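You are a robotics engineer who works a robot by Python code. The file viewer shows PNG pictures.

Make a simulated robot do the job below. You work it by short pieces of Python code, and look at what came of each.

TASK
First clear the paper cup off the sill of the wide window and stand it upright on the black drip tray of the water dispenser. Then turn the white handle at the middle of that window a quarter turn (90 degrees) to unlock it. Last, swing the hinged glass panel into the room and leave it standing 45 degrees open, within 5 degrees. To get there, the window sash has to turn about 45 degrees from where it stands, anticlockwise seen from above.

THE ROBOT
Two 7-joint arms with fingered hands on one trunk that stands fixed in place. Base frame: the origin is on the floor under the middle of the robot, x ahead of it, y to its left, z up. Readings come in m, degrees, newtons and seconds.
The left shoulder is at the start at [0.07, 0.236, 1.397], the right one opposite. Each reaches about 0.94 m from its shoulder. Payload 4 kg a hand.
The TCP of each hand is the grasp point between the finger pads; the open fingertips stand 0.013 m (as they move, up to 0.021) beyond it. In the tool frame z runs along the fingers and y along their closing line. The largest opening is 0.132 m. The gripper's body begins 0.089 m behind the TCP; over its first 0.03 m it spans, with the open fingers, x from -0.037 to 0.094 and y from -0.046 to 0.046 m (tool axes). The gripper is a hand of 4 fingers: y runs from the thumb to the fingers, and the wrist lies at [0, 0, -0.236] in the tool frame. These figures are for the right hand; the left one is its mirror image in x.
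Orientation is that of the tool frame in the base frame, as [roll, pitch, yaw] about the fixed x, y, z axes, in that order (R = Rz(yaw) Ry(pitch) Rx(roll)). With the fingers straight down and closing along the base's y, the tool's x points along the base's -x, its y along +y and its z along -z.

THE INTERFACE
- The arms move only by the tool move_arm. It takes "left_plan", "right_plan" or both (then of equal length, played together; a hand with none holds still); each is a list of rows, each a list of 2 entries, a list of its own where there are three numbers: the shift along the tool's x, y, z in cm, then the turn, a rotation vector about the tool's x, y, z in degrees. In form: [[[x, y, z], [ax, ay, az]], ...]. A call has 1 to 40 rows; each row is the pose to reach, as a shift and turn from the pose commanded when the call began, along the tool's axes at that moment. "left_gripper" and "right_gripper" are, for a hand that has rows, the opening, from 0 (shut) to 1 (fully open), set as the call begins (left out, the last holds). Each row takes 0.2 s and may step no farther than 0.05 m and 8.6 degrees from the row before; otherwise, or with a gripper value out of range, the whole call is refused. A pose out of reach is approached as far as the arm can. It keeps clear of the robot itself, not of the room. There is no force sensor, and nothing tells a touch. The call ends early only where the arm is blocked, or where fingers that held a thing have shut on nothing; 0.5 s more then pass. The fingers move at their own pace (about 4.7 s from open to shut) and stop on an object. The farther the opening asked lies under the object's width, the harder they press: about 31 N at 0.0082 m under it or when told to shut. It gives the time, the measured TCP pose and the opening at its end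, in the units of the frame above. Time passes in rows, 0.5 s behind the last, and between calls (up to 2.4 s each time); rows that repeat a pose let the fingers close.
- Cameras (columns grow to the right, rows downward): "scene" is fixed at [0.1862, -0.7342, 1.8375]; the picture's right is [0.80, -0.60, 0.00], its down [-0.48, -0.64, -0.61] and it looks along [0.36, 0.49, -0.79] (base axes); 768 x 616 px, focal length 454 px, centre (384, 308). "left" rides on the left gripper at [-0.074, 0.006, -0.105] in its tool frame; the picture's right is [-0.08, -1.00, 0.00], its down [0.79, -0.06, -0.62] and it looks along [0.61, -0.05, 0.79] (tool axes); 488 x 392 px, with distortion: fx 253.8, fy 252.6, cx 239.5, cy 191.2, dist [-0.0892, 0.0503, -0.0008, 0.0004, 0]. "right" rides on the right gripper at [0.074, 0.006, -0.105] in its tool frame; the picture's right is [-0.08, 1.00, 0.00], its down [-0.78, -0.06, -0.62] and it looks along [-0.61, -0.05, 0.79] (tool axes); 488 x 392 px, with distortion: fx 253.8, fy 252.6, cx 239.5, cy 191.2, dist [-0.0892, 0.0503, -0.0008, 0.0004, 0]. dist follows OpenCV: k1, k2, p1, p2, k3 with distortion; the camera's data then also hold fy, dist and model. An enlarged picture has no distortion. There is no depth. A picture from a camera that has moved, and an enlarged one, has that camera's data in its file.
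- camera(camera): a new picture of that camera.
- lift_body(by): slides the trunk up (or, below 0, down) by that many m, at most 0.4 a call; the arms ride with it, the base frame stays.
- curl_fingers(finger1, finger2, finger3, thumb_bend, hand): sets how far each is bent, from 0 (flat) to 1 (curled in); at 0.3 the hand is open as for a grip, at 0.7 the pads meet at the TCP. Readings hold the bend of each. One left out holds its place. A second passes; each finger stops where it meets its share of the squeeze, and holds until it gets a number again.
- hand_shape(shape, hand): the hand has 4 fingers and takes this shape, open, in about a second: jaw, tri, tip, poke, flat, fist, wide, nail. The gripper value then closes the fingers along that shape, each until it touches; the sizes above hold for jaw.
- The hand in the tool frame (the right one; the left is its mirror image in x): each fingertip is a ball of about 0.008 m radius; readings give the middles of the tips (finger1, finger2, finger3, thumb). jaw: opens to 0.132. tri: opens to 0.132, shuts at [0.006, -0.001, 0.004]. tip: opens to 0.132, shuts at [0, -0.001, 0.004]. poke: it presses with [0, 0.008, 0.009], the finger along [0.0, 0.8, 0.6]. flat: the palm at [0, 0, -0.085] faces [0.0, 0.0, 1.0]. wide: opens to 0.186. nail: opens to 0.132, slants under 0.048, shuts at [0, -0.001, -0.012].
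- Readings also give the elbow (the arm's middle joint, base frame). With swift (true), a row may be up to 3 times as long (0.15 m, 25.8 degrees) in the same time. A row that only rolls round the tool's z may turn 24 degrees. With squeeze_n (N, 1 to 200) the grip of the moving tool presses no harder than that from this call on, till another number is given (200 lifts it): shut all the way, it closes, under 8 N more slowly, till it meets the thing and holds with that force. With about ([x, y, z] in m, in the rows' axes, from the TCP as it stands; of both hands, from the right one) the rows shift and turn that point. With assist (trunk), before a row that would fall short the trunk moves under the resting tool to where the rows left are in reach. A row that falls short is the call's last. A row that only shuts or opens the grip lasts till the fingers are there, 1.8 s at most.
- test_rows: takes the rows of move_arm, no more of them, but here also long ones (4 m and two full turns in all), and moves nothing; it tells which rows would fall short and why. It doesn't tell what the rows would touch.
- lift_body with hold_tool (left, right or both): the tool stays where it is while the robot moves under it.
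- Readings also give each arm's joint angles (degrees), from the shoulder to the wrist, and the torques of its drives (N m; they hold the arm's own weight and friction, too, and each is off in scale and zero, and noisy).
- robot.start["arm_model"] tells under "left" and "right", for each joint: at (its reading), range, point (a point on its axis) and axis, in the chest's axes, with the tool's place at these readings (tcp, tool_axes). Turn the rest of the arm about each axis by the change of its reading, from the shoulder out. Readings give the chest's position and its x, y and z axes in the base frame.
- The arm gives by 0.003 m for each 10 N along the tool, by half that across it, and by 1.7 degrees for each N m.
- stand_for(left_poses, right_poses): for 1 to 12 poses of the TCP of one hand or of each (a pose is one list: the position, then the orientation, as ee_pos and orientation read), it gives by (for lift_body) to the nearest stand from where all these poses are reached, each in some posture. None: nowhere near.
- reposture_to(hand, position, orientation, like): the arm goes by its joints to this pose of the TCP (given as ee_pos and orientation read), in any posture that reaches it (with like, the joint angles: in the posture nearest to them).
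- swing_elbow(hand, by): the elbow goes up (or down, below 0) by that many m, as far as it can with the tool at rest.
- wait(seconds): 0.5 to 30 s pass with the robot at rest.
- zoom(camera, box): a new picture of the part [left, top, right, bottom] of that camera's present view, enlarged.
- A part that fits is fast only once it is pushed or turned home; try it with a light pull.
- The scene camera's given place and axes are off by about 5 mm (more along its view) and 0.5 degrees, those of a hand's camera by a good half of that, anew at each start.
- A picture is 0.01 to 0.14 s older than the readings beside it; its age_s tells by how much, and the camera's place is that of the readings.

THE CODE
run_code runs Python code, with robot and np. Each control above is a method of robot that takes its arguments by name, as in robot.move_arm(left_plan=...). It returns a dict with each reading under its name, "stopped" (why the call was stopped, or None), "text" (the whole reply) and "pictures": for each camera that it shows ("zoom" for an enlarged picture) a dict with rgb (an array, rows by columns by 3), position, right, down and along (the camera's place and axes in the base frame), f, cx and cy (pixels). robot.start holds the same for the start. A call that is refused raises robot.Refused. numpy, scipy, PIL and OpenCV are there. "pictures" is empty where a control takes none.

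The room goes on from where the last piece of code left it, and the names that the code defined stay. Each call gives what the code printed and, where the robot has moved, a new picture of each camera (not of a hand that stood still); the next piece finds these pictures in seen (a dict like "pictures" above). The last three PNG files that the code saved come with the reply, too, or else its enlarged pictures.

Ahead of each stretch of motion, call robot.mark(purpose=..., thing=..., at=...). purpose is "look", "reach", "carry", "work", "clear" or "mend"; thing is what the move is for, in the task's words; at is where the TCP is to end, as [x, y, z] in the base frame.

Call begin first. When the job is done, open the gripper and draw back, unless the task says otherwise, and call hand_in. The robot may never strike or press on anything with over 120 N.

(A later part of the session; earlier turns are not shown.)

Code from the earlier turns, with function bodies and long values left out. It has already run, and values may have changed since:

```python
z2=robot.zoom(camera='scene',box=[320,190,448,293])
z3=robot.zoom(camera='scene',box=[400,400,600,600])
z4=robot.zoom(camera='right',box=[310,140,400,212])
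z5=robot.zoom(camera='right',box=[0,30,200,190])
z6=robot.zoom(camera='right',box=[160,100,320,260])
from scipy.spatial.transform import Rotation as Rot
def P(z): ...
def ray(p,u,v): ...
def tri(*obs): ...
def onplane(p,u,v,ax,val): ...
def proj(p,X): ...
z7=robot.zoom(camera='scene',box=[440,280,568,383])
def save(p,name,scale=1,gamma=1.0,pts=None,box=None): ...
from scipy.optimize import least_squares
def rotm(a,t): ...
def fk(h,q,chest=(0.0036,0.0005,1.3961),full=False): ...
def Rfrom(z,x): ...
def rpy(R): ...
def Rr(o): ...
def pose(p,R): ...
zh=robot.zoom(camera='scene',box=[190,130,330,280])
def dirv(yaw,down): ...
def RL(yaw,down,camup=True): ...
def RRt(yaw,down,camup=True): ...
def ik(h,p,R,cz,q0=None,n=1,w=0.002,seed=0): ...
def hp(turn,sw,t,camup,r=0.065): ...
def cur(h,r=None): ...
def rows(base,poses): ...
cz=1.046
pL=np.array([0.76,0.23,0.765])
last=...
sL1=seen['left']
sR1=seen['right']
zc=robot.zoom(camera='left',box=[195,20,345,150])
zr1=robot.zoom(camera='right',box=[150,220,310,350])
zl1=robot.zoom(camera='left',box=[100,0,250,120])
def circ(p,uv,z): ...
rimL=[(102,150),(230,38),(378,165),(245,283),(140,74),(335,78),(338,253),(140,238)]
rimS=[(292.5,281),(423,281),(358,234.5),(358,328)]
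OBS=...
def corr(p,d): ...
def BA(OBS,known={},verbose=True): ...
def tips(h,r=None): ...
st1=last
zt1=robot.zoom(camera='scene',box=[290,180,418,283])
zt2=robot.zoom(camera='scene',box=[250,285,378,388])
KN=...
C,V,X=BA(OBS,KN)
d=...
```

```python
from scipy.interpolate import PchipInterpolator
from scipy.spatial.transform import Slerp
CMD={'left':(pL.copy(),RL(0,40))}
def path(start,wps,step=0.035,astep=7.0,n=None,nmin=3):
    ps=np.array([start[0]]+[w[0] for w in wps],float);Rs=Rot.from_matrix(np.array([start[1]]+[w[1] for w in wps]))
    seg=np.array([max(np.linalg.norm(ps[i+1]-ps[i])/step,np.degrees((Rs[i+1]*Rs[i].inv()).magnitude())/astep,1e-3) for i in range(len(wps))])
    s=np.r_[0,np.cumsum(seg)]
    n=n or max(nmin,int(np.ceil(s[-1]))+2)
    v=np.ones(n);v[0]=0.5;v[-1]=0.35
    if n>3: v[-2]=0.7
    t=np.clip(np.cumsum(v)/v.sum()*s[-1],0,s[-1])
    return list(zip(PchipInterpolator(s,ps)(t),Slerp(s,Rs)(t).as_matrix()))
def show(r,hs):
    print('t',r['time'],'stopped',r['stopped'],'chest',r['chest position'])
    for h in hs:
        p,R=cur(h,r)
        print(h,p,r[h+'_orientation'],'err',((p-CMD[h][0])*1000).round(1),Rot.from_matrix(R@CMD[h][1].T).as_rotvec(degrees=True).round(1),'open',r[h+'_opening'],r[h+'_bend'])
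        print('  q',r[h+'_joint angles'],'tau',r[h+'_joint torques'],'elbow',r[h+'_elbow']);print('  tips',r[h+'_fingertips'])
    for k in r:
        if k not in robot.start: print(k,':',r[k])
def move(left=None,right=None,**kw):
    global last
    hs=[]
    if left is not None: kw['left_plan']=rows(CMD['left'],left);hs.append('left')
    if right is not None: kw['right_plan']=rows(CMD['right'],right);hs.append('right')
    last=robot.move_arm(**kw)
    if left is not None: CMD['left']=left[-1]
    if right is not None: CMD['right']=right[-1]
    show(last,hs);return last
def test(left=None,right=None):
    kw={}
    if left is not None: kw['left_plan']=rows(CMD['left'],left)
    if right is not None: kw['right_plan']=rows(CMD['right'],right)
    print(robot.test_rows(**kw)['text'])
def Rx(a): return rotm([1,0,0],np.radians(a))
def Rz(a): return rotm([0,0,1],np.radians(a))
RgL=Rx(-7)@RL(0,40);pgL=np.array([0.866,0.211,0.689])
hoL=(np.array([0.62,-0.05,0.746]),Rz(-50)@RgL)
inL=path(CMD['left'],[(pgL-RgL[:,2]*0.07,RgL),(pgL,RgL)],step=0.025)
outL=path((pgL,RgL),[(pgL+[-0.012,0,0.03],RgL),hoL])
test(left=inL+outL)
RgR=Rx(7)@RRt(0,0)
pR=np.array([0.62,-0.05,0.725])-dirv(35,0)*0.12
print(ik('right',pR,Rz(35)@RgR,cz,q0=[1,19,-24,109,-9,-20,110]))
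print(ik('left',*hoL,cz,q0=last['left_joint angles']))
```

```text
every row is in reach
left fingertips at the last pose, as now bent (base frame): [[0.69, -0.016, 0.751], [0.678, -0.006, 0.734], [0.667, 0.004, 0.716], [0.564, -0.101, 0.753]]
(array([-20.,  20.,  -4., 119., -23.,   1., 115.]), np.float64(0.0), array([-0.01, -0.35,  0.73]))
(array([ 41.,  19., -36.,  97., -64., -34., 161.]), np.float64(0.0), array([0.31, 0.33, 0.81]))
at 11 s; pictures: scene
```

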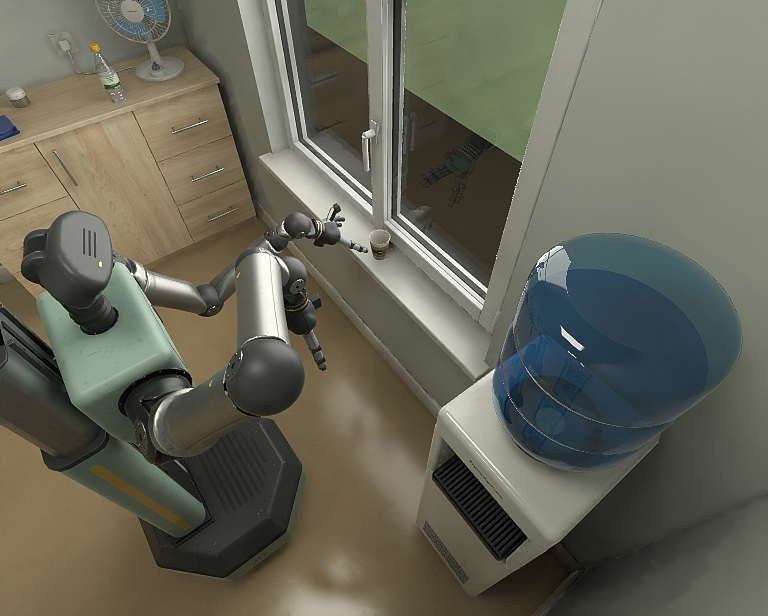

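```python
robot.mark(purpose='reach',thing='paper cup',at=pgL.tolist())
move(left=inL,left_gripper=0.82,squeeze_n=6)
za=robot.zoom(camera='scene',box=[310,185,438,288])
```

```text
t 12.8 stopped None chest [0.0037, -0.0007, 1.0473]
left [0.8658 0.2117 0.689 ] [-169.4, 49.5, -171.9] err [-0.2  0.7  0. ] [ 0.1  0.  -0. ] open 0.1086 [0.37, 0.37, 0.37, 0.38]
  q [42.2, 3.6, -4.8, 58.5, -11.1, -49.1, 109.0] tau [29.58, 1.38, 1.5, 12.86, 0.25, 0.56, -0.06] elbow [0.3259, 0.2552, 0.8121]
  tips [[-0.023, 0.062, 0.0064], [-0.0003, 0.0619, 0.0058], [0.0235, 0.062, 0.0062], [-0.0001, -0.0646, 0.004]]
left joints allow a turn about the tool's z of : [360.0, -100.0]
at 13 s; pictures: scene, left, 087_zoom.png
```

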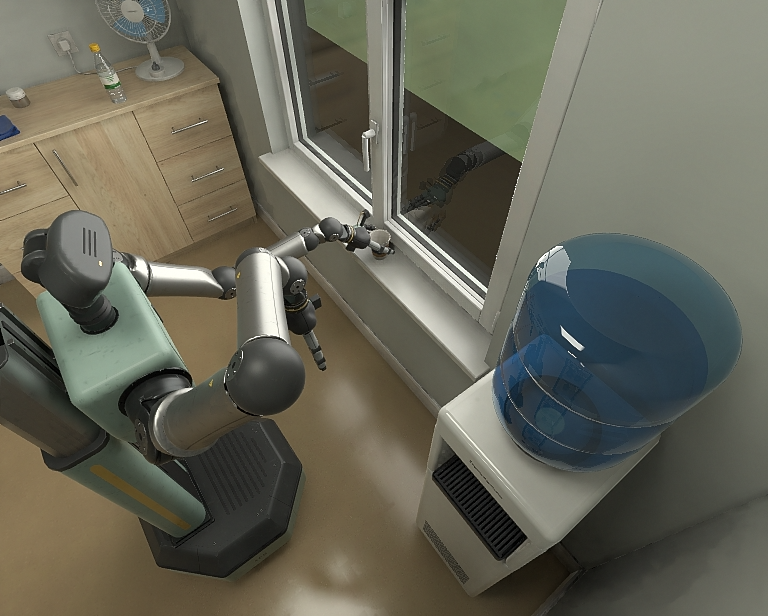

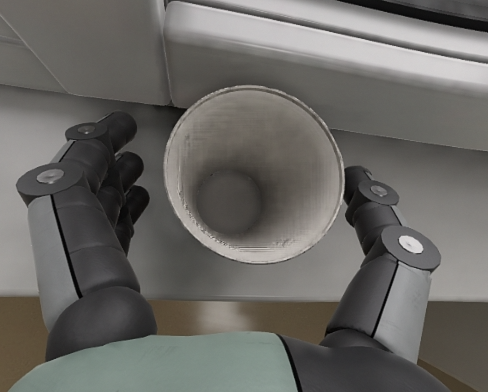

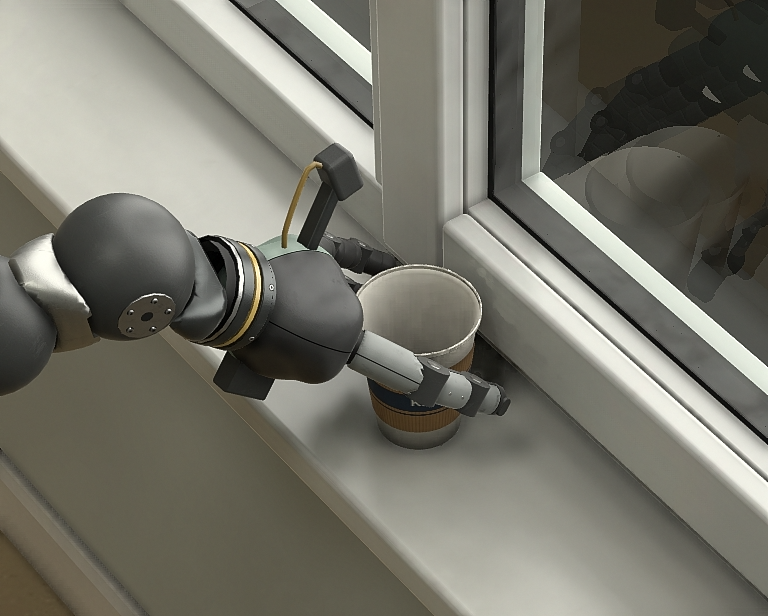

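```python
sL2=seen['left']
rim2=[(163,168),(247,85),(345,178),(260,265),(190,108),(319,113),(319,240),(188,234)]
for z in (0.71,0.715,0.72): print(z,circ(corr(sL2,C['l']),rim2,z),circ(corr(zc,C['l']),rimL,z))
print(onplane(corr(sL2,C['l']),229,202,2,0.628))
print(tips('left').round(3))
```

```text
0.71 (array([0.8676, 0.2066]), np.float64(0.0411), np.float64(0.0009)) (array([0.8718, 0.2092]), np.float64(0.0396), np.float64(0.0005))
0.715 (array([0.866 , 0.2079]), np.float64(0.0391), np.float64(0.0009)) (array([0.8678, 0.21  ]), np.float64(0.0385), np.float64(0.0005))
0.72 (array([0.8644, 0.2091]), np.float64(0.0371), np.float64(0.0008)) (array([0.8638, 0.2108]), np.float64(0.0374), np.float64(0.0005))
[0.8651 0.2092 0.628 ]
[[0.885 0.275 0.695]
 [0.87  0.273 0.678]
 [0.855 0.271 0.66 ]
 [0.869 0.147 0.694]]
at 13 s; pictures: none, as the robot has not moved
```

```python
move(left=[CMD['left']],left_gripper=0.0,squeeze_n=6)
za=robot.zoom(camera='scene',box=[310,185,438,288])
```

```text
t 16.0 stopped None chest [0.0037, -0.0007, 1.0473]
left [0.8657 0.2119 0.6889] [-169.5, 49.3, -171.9] err [-0.3  0.9 -0.1] [0.2 0.2 0.1] open 0.0574 [0.57, 0.54, 0.54, 0.5]
  q [42.1, 3.6, -4.8, 58.5, -11.1, -49.1, 109.0] tau [30.45, 0.79, 1.63, 12.81, 0.19, 0.59, -0.05] elbow [0.3259, 0.2552, 0.8121]
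  tips [[-0.0229, 0.0288, 0.005], [0.0004, 0.0354, 0.0054], [0.0235, 0.033, 0.0051], [-0.0001, -0.0439, 0.0024]]
left joints allow a turn about the tool's z of : [360.0, -100.0]
at 16 s; pictures: scene, left, 090_zoom.png
```

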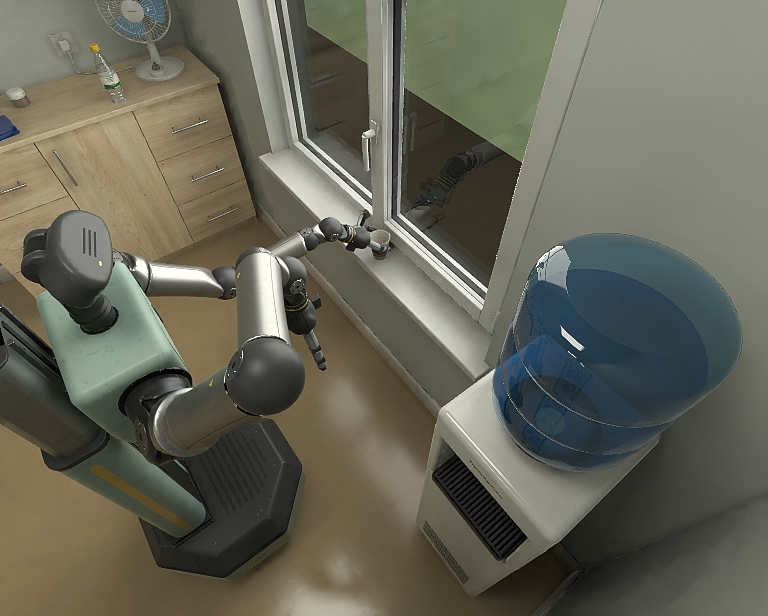

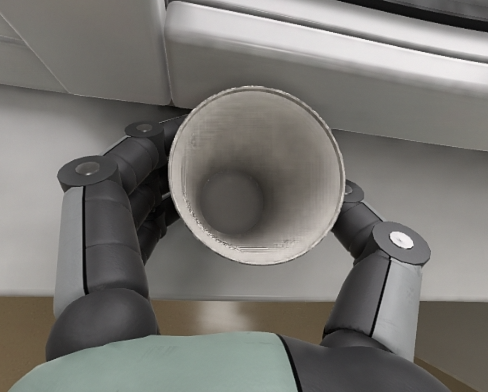

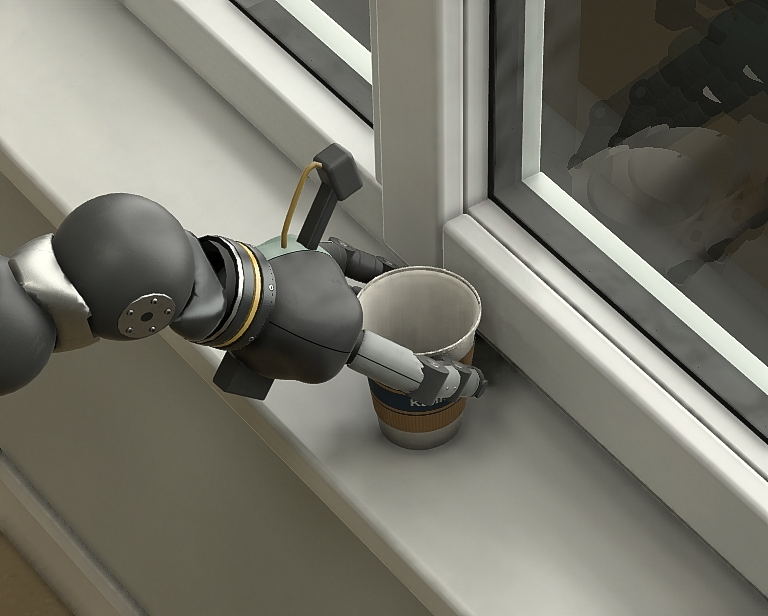

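```python
hoL=(np.array([0.62,-0.02,0.746]),Rz(-42)@RgL)
outL=path((pgL,RgL),[(pgL+[-0.012,0,0.03],RgL),hoL])
cupH=hoL[0]+Rz(-42)@(np.array([0.866,0.2075,0.623])-pgL)
RhR=Rz(43)@RgR
pR=cupH+[0,0,0.045]-dirv(43,0)*0.13
robot.mark(purpose='reach',thing='paper cup',at=(cupH+[0,0,0.045]).tolist())
last=robot.reposture_to(hand='right',position=pR.tolist(),orientation=rpy(RhR).tolist(),like=[-8,25,-25,115,0,0,118])
CMD['right']=(pR.copy(),RhR);show(last,['right','left'])
sR3=robot.camera(camera='right')['pictures']['right'];st3=last
zr3=robot.zoom(camera='right',box=[170,0,330,130])
test(left=outL)
```

```text
Traceback (most recent call last):
  File "code20", line 8, in <module>
    last=robot.reposture_to(hand='right',position=pR.tolist(),orientation=rpy(RhR).tolist(),like=[-8,25,-25,115,0,0,118])
Refused: it found no way there; nothing moved
at 16 s; pictures: scene
```

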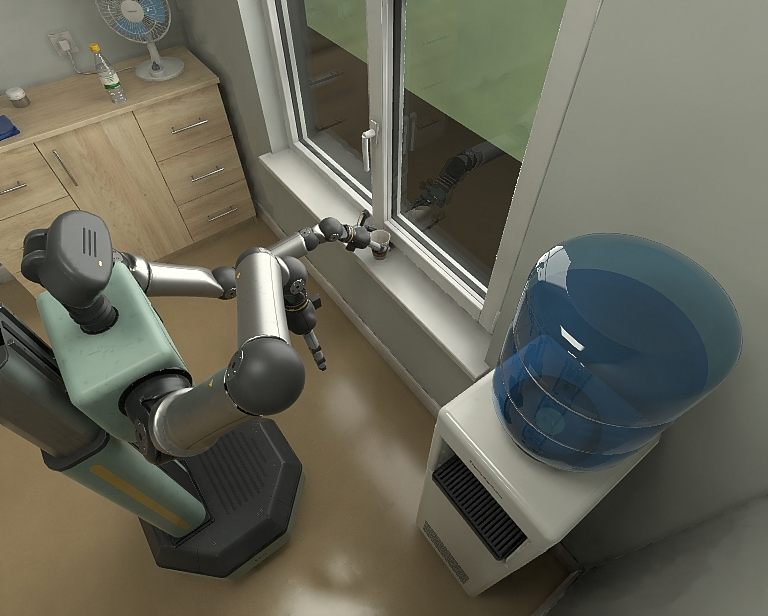

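```python
def ikfix(h,p,R,cz,q0,j,val):
    def f(q):
        pp,RR=fk(h,q,(0.0036,0.0005,cz));return np.r_[pp-p,0.2*Rot.from_matrix(RR@R.T).as_rotvec(),0.001*(q[j]-val)]
    r=least_squares(f,np.array(q0,float));return r.x,np.linalg.norm(r.fun)
q0=np.array(last['right_joint angles']);q=[-8,25,-25,115,0,0,118]
for v in (20,30,40,50,60,70):
    q,e=ikfix('right',pR,RhR,cz,q,1,v)
    pts=np.array([fk('right',q0+(q-q0)*s,(0.0036,0,cz))[0] for s in np.linspace(0,1,21)])
    u=pts[-1]-pts[0];u/=np.linalg.norm(u)
    print(q.round(0),round(e,4),np.linalg.norm(np.cross(pts-pts[0],u),axis=1).max().round(3),pts.min(0).round(2),pts.max(0).round(2))
print(rpy(RhR),pR)
```

```text
[-16.  20.   0. 115. -35.   5. 117.] 0.0 0.155 [ 0.38 -0.28  0.73] [ 0.52 -0.11  0.94]
[-15.  30.  -9. 115. -22.   7. 122.] 0.0 0.139 [ 0.38 -0.26  0.72] [ 0.52 -0.11  0.94]
[-12.  40. -20. 116.  -9.   8. 127.] 0.0 0.129 [ 0.38 -0.25  0.72] [ 0.52 -0.11  0.93]
[ -5.  50. -35. 116.   5.   8. 133.] 0.0 0.127 [ 0.38 -0.24  0.72] [ 0.53 -0.11  0.93]
[ 16.  60. -66. 115.  26.   7. 141.] 0.0 0.147 [ 0.38 -0.26  0.72] [ 0.54 -0.11  0.93]
[ 34.  62. -89. 115.  36.   5. 146.] 0.008 0.166 [ 0.38 -0.27  0.73] [ 0.55 -0.11  0.93]
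[-90. -83. -47.] [ 0.52258206 -0.11126079  0.725     ]
at 16 s; pictures: none, as the robot has not moved
```

```python
try:
    last=robot.reposture_to(hand='right',position=pR.tolist(),orientation=rpy(RhR).tolist(),like=[-5,50,-35,116,5,8,133])
    CMD['right']=(pR.copy(),RhR);show(last,['right','left']);st3=last
except robot.Refused as e:
    print('refused',e)
    CMD['right']=cur('right');test(right=[(pR,RhR)])
```

```text
refused it found no way there; nothing moved
right hand would fall short: row 1 (row 1: joint 1 at its end (1 is at the shoulder); short by 0.06 m and 37.0 degrees; another posture of the arm reaches the last pose; with assist the robot looks for a place from which the rows are in reach)
right fingertips at the last pose, as now bent (base frame): [[0.578, -0.162, 0.741], [0.576, -0.16, 0.718], [0.574, -0.157, 0.695], [0.474, -0.052, 0.736]]
at 16 s; pictures: scene
```

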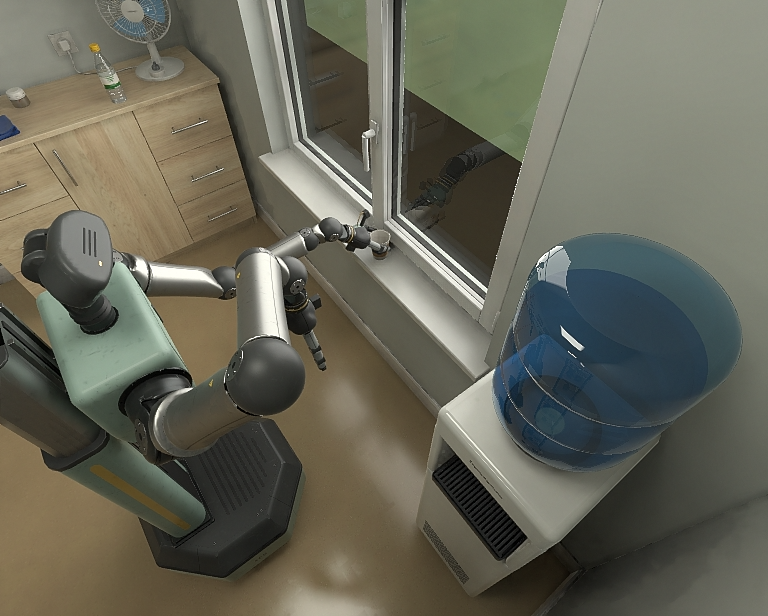

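```python
CMD['right']=cur('right')
for qt in ([-16,20,0,115,-35,5,117],[-12,40,-20,116,-9,8,127],[-5,50,-35,116,5,8,133],[16,60,-66,115,26,7,141]):
    w=[fk('right',q0+(np.array(qt)-q0)*s,(0.0036,0,cz)) for s in np.linspace(0,1,11)[1:-1]]+[(pR,RhR)]
    w=[(p,Rot.from_matrix(R).as_matrix()) for p,R in w]
    test(right=w)
```

```text
every row is in reach
right fingertips at the last pose, as now bent (base frame): [[0.578, -0.162, 0.741], [0.576, -0.16, 0.718], [0.574, -0.157, 0.695], [0.474, -0.052, 0.736]]
right hand would fall short: row 9, 10 (row 9: joint 1 at its end (1 is at the shoulder); short by 0.05 m and 15.0 degrees; another posture of the arm reaches the last pose; with assist the robot looks for a place from which the rows are in reach)
right fingertips at the last pose, as now bent (base frame): [[0.578, -0.162, 0.741], [0.576, -0.16, 0.718], [0.574, -0.157, 0.695], [0.474, -0.052, 0.736]]
right hand would fall short: row 9, 10 (row 9: joint 1 at its end (1 is at the shoulder); short by 0.051 m and 16.0 degrees; another posture of the arm reaches the last pose; with assist the robot looks for a place from which the rows are in reach)
right fingertips at the last pose, as now bent (base frame): [[0.578, -0.162, 0.741], [0.576, -0.16, 0.718], [0.574, -0.157, 0.695], [0.474, -0.052, 0.736]]
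right hand would fall short: row 8, 9, 10 (row 8: joint 1 at its end (1 is at the shoulder); short by 0.005 m and 1.0 degrees; another posture of the arm reaches the last pose; with assist the robot looks for a place from which the rows are in reach)
right fingertips at the last pose, as now bent (base frame): [[0.578, -0.162, 0.741], [0.576, -0.16, 0.718], [0.574, -0.157, 0.695], [0.474, -0.052, 0.736]]
at 16 s; pictures: scene
```

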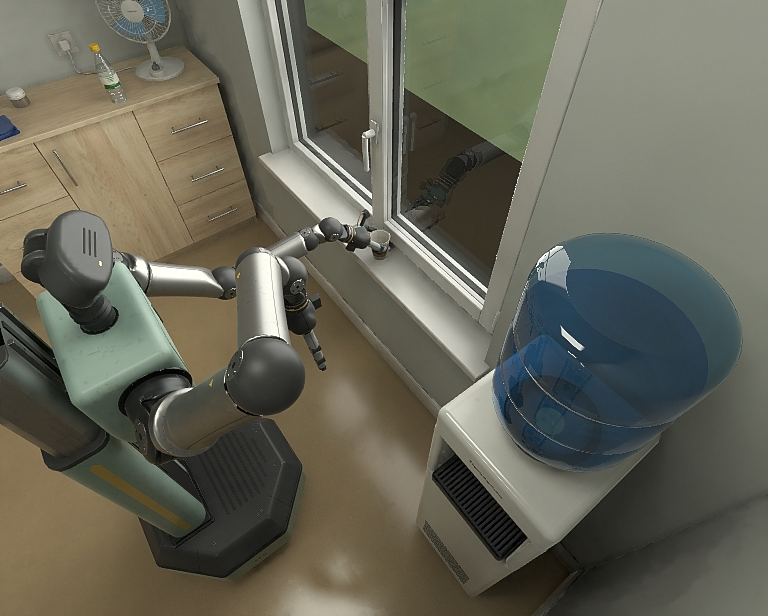

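```python
qt=[-16,20,0,115,-35,5,117]
w=[fk('right',q0+(np.array(qt)-q0)*s,(0.0036,0,cz)) for s in np.linspace(0,1,11)[1:-1]]+[(pR,RhR)]
w=[(p,Rot.from_matrix(R).as_matrix()) for p,R in w]
wR=path(CMD['right'],w);print(len(wR))
phR=cupH+[0,0,0.045]
cont=[(phR,RhR),(np.array([0.44,-0.38,0.73]),Rz(-15)@RgR),(np.array([0.42,-0.60,0.73]),Rz(-15)@RgR),(np.array([0.55,-0.63,0.71]),Rz(-15)@RgR)]
test(right=wR+cont)
outL=path((pgL,RgL),[(pgL+[-0.012,0,0.03],RgL),hoL],n=len(wR))
test(left=outL+[hoL],right=wR+cont[:1])
```

```text
26
right hand would fall short: row 28, 29, 30 (row 28: joint 3, 5 at its end (1 is at the shoulder); short by 0.115 m and 91.0 degrees; another posture of the arm reaches the last pose; with assist the robot looks for a place from which the rows are in reach)
right fingertips at the last pose, as now bent (base frame): [[0.535, -0.703, 0.724], [0.535, -0.7, 0.702], [0.536, -0.697, 0.679], [0.573, -0.557, 0.72]]
every row is in reach
left fingertips at the last pose, as now bent (base frame): [[0.654, -0.01, 0.757], [0.646, 0.003, 0.739], [0.633, 0.011, 0.721], [0.593, -0.053, 0.749]]
right fingertips at the last pose, as now bent (base frame): [[0.673, -0.073, 0.741], [0.671, -0.071, 0.718], [0.669, -0.069, 0.696], [0.569, 0.037, 0.737]]
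at 16 s; pictures: scene
```

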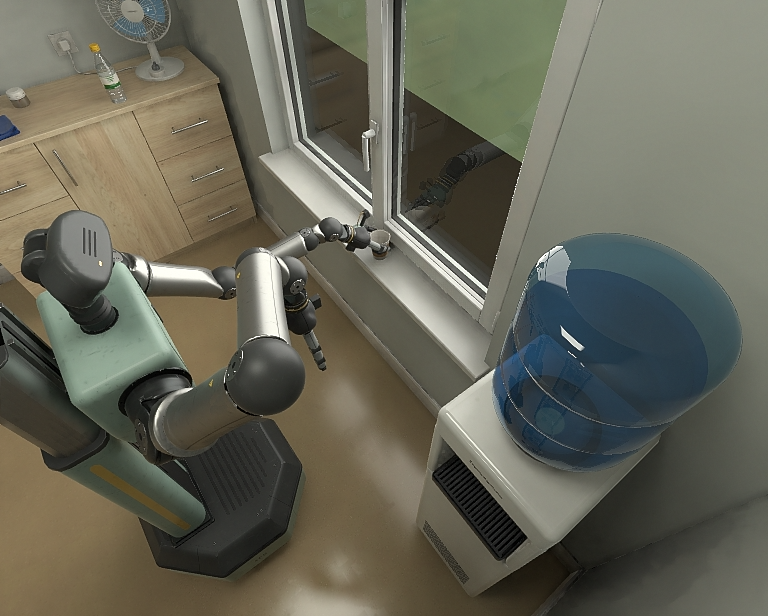

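```python
cands=[(pR,43),(pR+[-0.01,-0.04,0.01],35),(pR+[-0.02,-0.08,0.03],25),(pR+[0.0,-0.10,0.06],15),(pR+[0.0,-0.12,0.10],0)]
done=False
for p,yw in cands:
    for v in (25,45):
        q,e=ikfix('right',p,Rz(yw)@RgR,cz,[-8,25,-25,115,0,0,118],1,v)
        try:
            last=robot.reposture_to(hand='right',position=p.tolist(),orientation=rpy(Rz(yw)@RgR).tolist(),like=q.round(1).tolist())
            CMD['right']=(p.copy(),Rz(yw)@RgR);print('went',p,yw,q.round(0));show(last,['right','left']);st3=last;done=True;break
        except robot.Refused as ex: print(p.round(2),yw,q.round(0),ex)
    if done:break
```

```text
[ 0.52 -0.11  0.73] 43 [-16.  25.  -4. 115. -29.   6. 120.] it found no way there; nothing moved
[ 0.52 -0.11  0.73] 43 [ -9.  45. -27. 116.  -2.   8. 130.] it found no way there; nothing moved
[ 0.51 -0.15  0.74] 35 [-23.  25.  -1. 121. -22.   4. 120.] it found no way there; nothing moved
[ 0.51 -0.15  0.74] 35 [-19.  45. -20. 121.   3.   5. 129.] it found no way there; nothing moved
[ 0.5  -0.19  0.76] 25 [-30.  25.   1. 127. -12.  -1. 120.] it found no way there; nothing moved
[ 0.5  -0.19  0.76] 25 [-26.  45. -16. 127.  12.  -1. 127.] it found no way there; nothing moved
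went [ 0.52258206 -0.21126079  0.785     ] 15 [-27.  25.  -4. 132.   1. -11. 117.]
t 21.4 stopped None chest [0.0026, -0.0014, 1.0478]
right [ 0.5238 -0.2114  0.7853] [-90.3, -82.9, -74.9] err [ 1.2 -0.1  0.3] [ 0.1  0.1 -0.2] open 0.1318 [0.3, 0.3, 0.3, 0.3]
  q [-26.8, 32.3, -9.6, 132.0, 9.4, -11.0, 118.8] tau [2.06, 7.42, 3.58, 9.98, 1.0, 0.99, -0.05] elbow [-0.0379, -0.4189, 0.769]
  tips [[0.0228, 0.074, 0.0049], [-0.0004, 0.074, 0.0051], [-0.0235, 0.0741, 0.0054], [-0.0001, -0.075, 0.0043]]
left [0.8658 0.2116 0.6889] [-169.5, 49.3, -171.9] err [-0.2  0.6 -0.1] [0.2 0.2 0.1] open 0.0561 [0.58, 0.54, 0.54, 0.5]
  q [42.3, 3.6, -4.8, 58.1, -11.0, -48.9, 108.9] tau [30.26, 0.86, 1.56, 12.45, 0.19, 0.57, -0.07] elbow [0.3252, 0.2555, 0.8115]
  tips [[-0.0226, 0.0285, 0.0053], [0.0, 0.034, 0.0055], [0.0235, 0.033, 0.0051], [-0.0008, -0.0416, 0.004]]
at 21 s; pictures: scene, right
```

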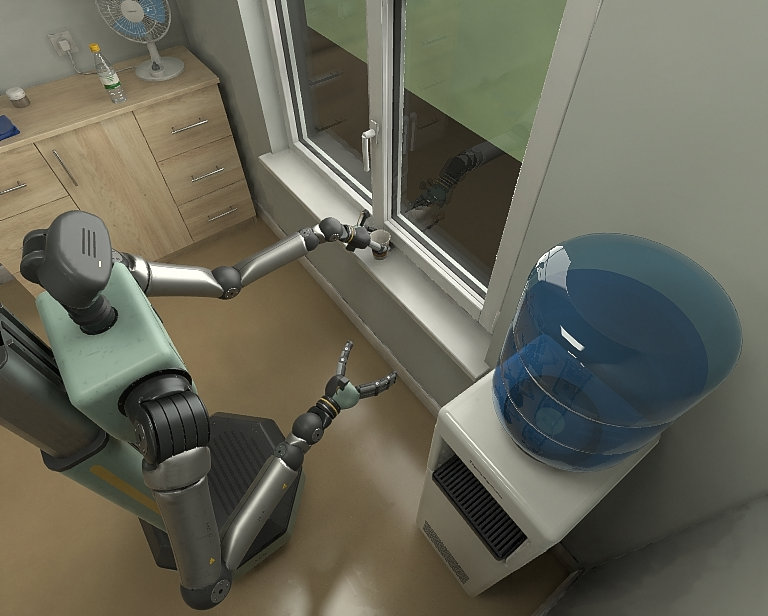

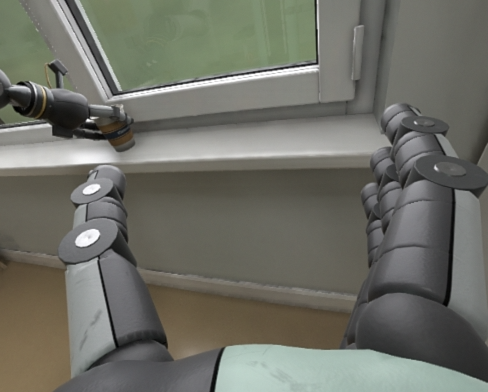

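```python
sR3=seen['right']
zr3=robot.zoom(camera='right',box=[280,10,420,130])
zr3b=robot.zoom(camera='right',box=[60,85,160,165])
hoL=(np.array([0.64,-0.05,0.77]),Rz(-42)@RgL)
cupH=hoL[0]+Rz(-42)@(np.array([0.866,0.2075,0.623])-pgL)
RhR=Rz(42)@RgR;phR=cupH+[0,0,0.045];pR=phR-dirv(42,0)*0.125
outL=path((pgL,RgL),[(pgL+[-0.012,0,0.03],RgL),hoL],step=0.028)
wR=path(CMD['right'],[(pR,RhR)],n=len(outL))
cont[0]=(phR,RhR)
test(right=wR+cont)
test(left=outL+[hoL],right=wR+cont[:1]);print(pR,len(outL))
```

```text
every row is in reach
right fingertips at the last pose, as now bent (base frame): [[0.535, -0.705, 0.724], [0.536, -0.702, 0.701], [0.537, -0.699, 0.678], [0.573, -0.559, 0.719]]
every row is in reach
left fingertips at the last pose, as now bent (base frame): [[0.674, -0.04, 0.781], [0.665, -0.028, 0.763], [0.653, -0.019, 0.745], [0.614, -0.083, 0.773]]
right fingertips at the last pose, as now bent (base frame): [[0.692, -0.106, 0.763], [0.69, -0.104, 0.74], [0.689, -0.102, 0.717], [0.591, 0.005, 0.758]]
[ 0.54476494 -0.13624233  0.749     ] 16
at 21 s; pictures: scene, 113_zoom.png, 114_zoom.png
```

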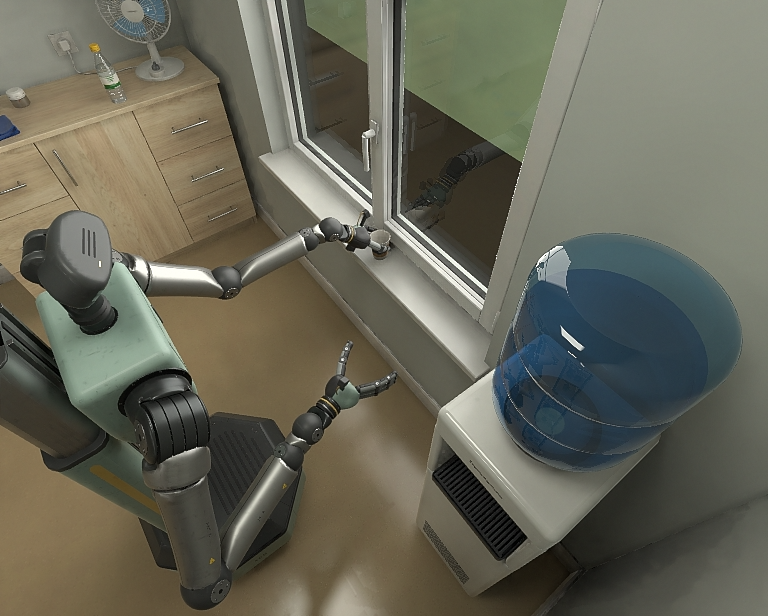

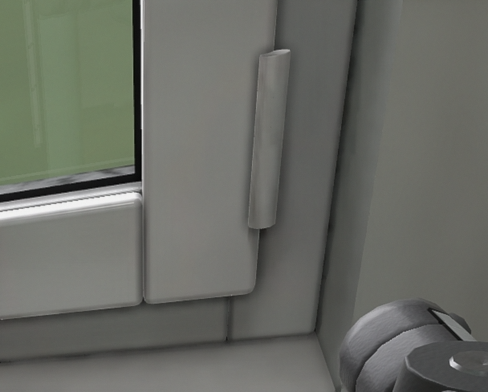

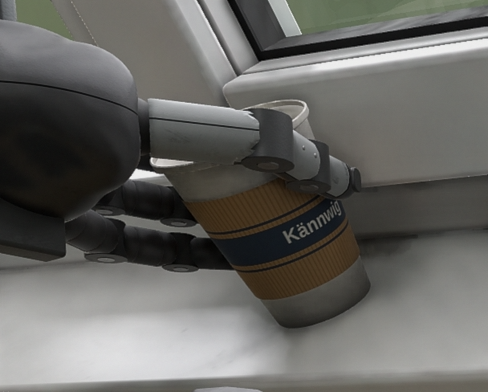

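```python
robot.mark(purpose='carry',thing='paper cup',at=hoL[0].tolist())
move(left=outL,right=wR,right_gripper=0.82)
za=robot.zoom(camera='scene',box=[300,280,428,383])
```

```text
t 25.2 stopped None chest [0.0025, -0.0008, 1.0474]
left [ 0.6395 -0.0514  0.7687] [-169.3, 49.3, 146.3] err [-0.5 -1.4 -1.3] [0.2 0.1 0.1] open 0.056 [0.58, 0.54, 0.54, 0.5]
  q [31.4, -6.2, -6.5, 95.2, -80.0, -62.0, 148.8] tau [24.52, -3.98, 1.32, 9.54, 0.76, 0.48, -0.11] elbow [0.275, 0.1988, 0.767]
  tips [[-0.0226, 0.0285, 0.0053], [0.0, 0.034, 0.0055], [0.0235, 0.033, 0.0051], [-0.0008, -0.0416, 0.004]]
right [ 0.5457 -0.1368  0.7488] [-89.3, -82.9, -48.8] err [ 0.9 -0.6 -0.2] [ 0.1  0.  -0.1] open 0.1088 [0.37, 0.37, 0.37, 0.38]
  q [-10.7, 41.5, -15.5, 116.7, -11.4, 7.2, 131.7] tau [6.45, 10.39, 5.51, 8.69, 1.32, 0.86, 0.0] elbow [0.0514, -0.4558, 0.7772]
  tips [[0.0228, 0.0628, 0.0056], [0.0001, 0.0624, 0.0063], [-0.0227, 0.0616, 0.0063], [0.0004, -0.0636, 0.0043]]
left joints allow a turn about the tool's z of : [360.0, -30.0]
right joints allow a turn about the tool's z of : [50.0, -320.0]
at 25 s; pictures: scene, right, left, 119_zoom.png
```

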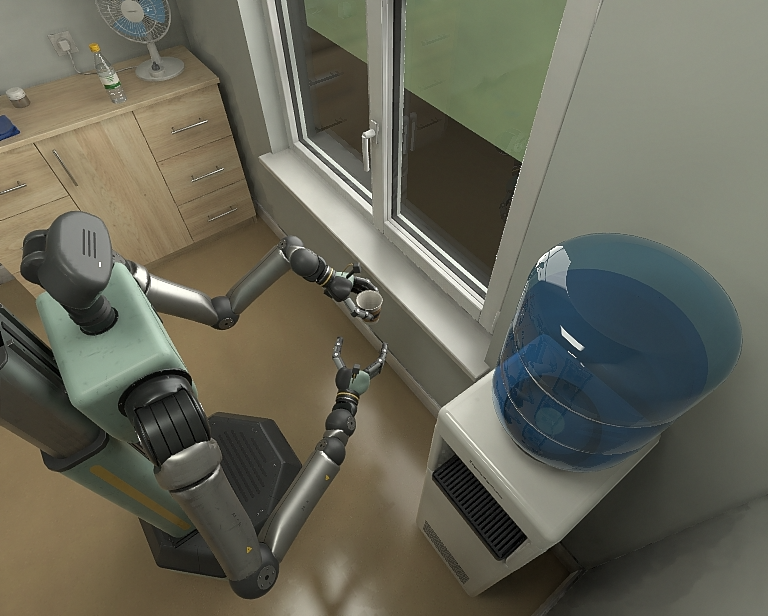

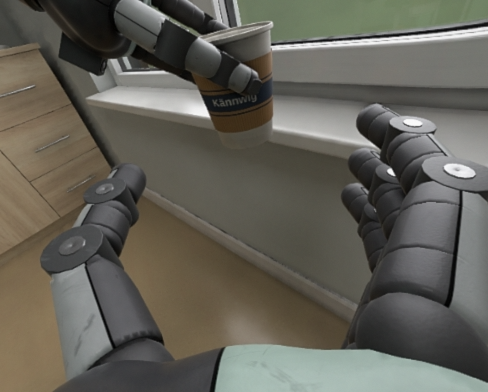

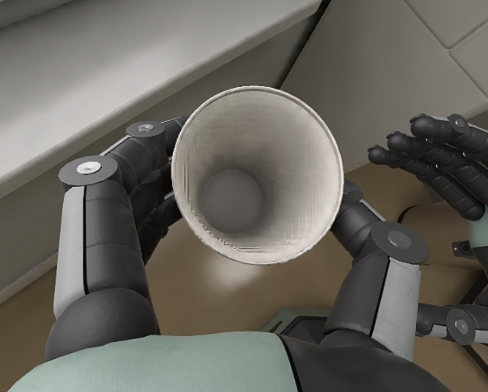

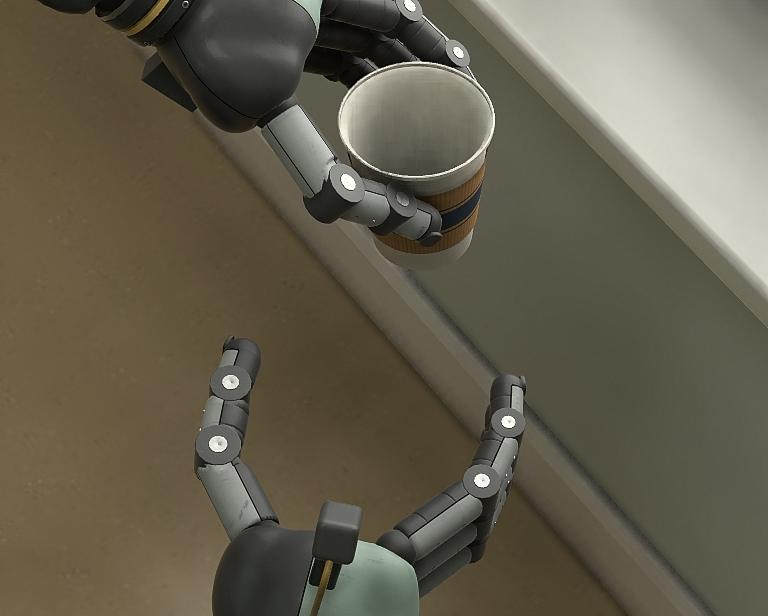

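```python
sL4=seen['left'];sR4=seen['right'];st4=last
zb=robot.zoom(camera='right',box=[130,5,320,160])
def cuppts(b,R=np.eye(3),n=48):
    a=np.linspace(0,2*np.pi,n,endpoint=False);c=np.c_[np.cos(a),np.sin(a),0*a]
    return np.r_[c*0.026,c*0.0385+[0,0,0.093]]@R.T+b
cb=cupH+[-0.0005,-0.0014,-0.0013]
save(corr(zb,C['r']),'a.png',2,0.7,pts=cuppts(cb));save(corr(sL4,C['l']),'b.png',2,0.7,pts=np.r_[cuppts(cb),tips('right')]);save(corr(za,C['s']),'c.png',1.3,0.7,pts=np.r_[cuppts(cb),tips('right')])
```

```text
at 25 s; pictures: a.png, b.png, c.png
```

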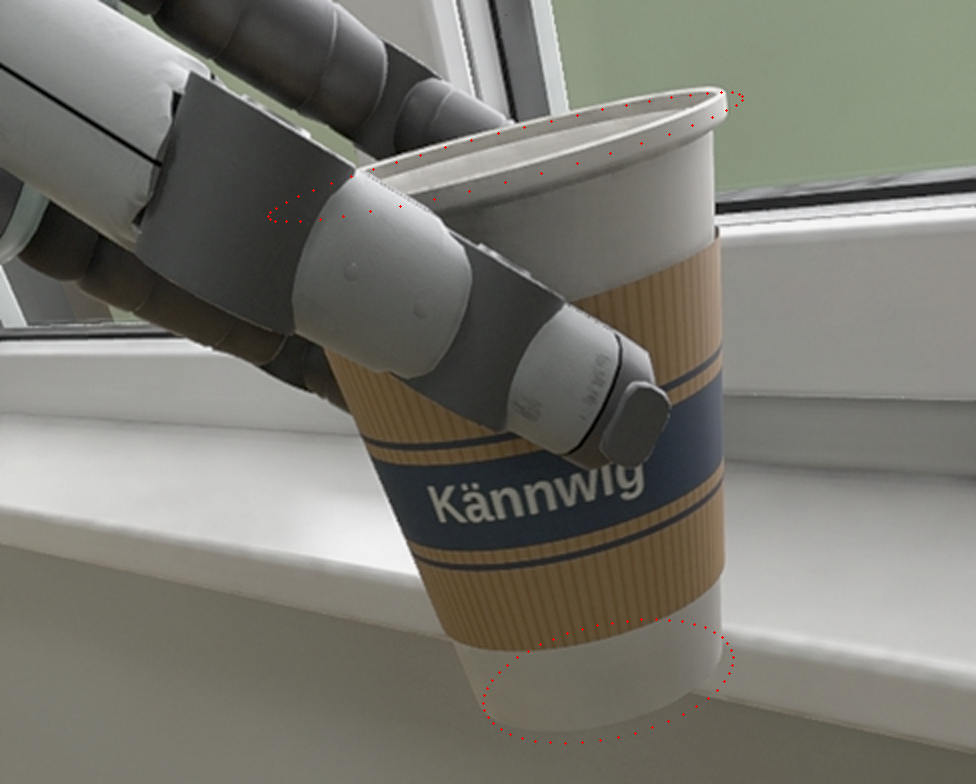

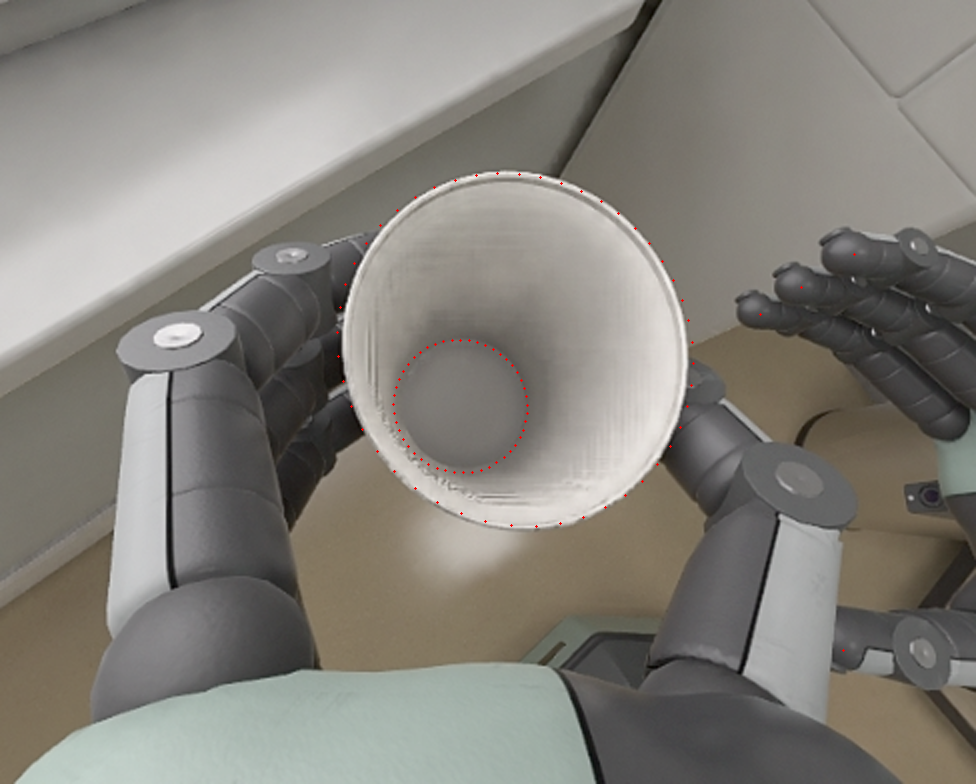

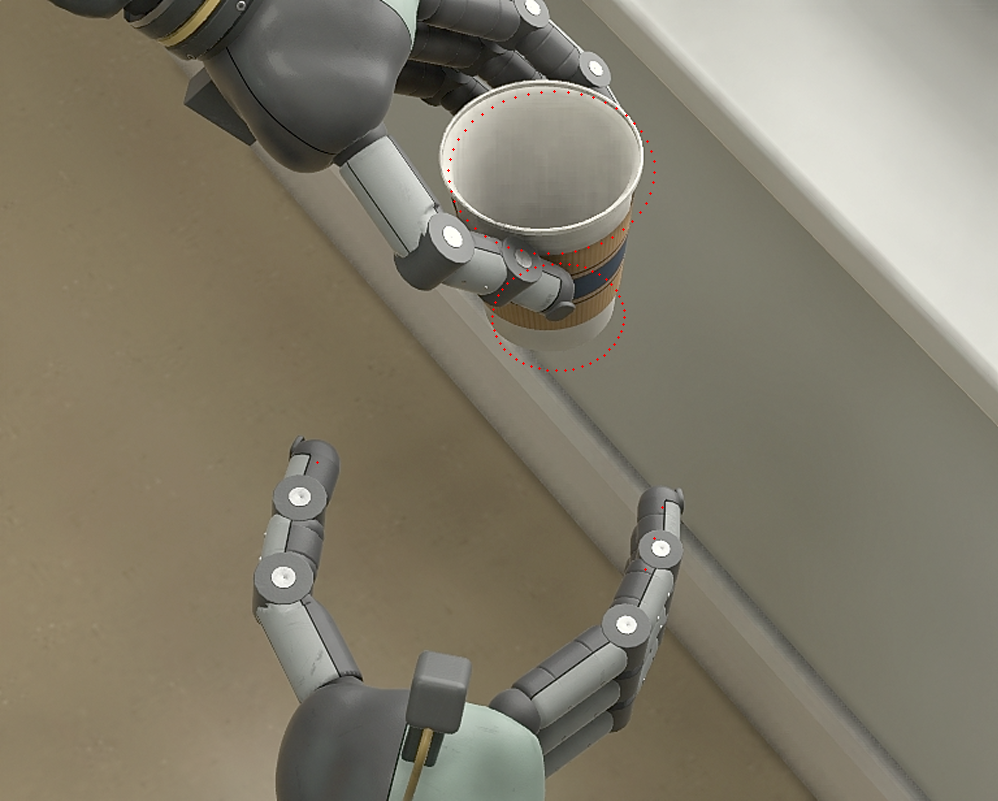

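```python
phR=np.array([0.6367,-0.0520,0.7487])
robot.mark(purpose='reach',thing='paper cup',at=phR.tolist())
move(right=path(CMD['right'],[(phR,RhR)],step=0.025))
za=robot.zoom(camera='scene',box=[300,255,428,358]);zq=robot.zoom(camera='left',box=[0,0,488,392])
```

```text
t 27.0 stopped None chest [0.0035, -0.0013, 1.0454]
right [ 0.6368 -0.0536  0.748 ] [-89.3, -83.0, -48.8] err [ 0.1 -1.6 -0.7] [ 0.1 -0.1 -0.1] open 0.1088 [0.37, 0.37, 0.37, 0.38]
  q [9.3, 28.4, -26.6, 102.6, -14.2, 0.2, 127.4] tau [10.02, 5.03, 5.6, 9.58, 1.28, 0.93, 0.04] elbow [0.1468, -0.3858, 0.7436]
  tips [[0.0228, 0.0628, 0.0056], [0.0001, 0.0624, 0.0063], [-0.0227, 0.0616, 0.0063], [0.0004, -0.0636, 0.0043]]
right joints allow a turn about the tool's z of : [70.0, -330.0]
at 27 s; pictures: scene, right, 123_zoom.png, 124_zoom.png
```

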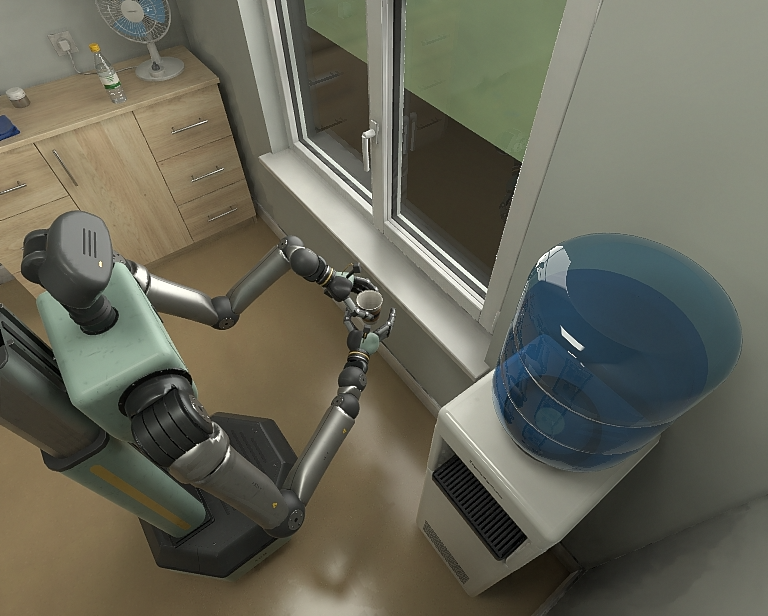

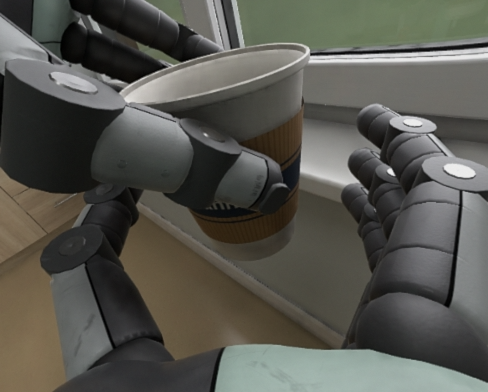

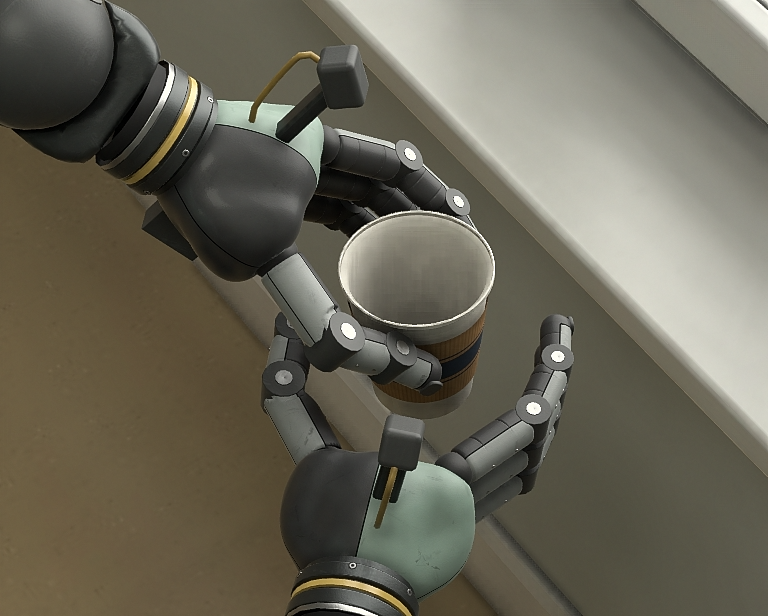

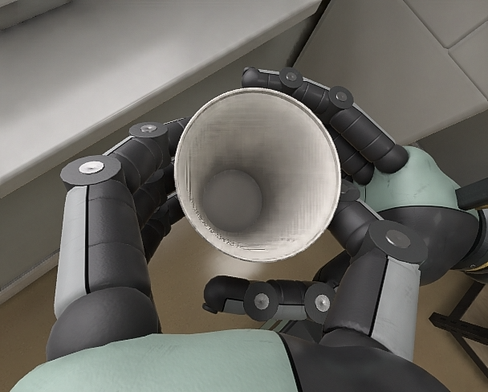

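```python
move(right=[CMD['right']],right_gripper=0.0,squeeze_n=6)
print(last['left_opening'],last['left_fingertips'])
za=robot.zoom(camera='scene',box=[300,255,428,358]);zq=robot.zoom(camera='left',box=[0,0,488,392])
```

```text
t 30.3 stopped None chest [0.0034, -0.0013, 1.0454]
right [ 0.6366 -0.0533  0.748 ] [-89.5, -83.0, -48.8] err [-0.1 -1.3 -0.7] [ 0.  -0.  -0.3] open 0.0562 [0.55, 0.55, 0.56, 0.51]
  q [9.2, 28.3, -26.6, 102.7, -14.2, 0.1, 127.4] tau [10.67, 5.02, 5.52, 9.44, 1.16, 1.25, 0.05] elbow [0.1468, -0.3858, 0.7436]
  tips [[0.0231, 0.0324, 0.0045], [-0.0006, 0.032, 0.0043], [-0.023, 0.0316, 0.0054], [0.0003, -0.0416, 0.004]]
right joints allow a turn about the tool's z of : [70.0, -330.0]
0.0558 [[-0.0233, 0.029, 0.0058], [0.0, 0.034, 0.0055], [0.0232, 0.0325, 0.006], [-0.0008, -0.0416, 0.004]]
at 30 s; pictures: scene, right, 127_zoom.png, 128_zoom.png
```

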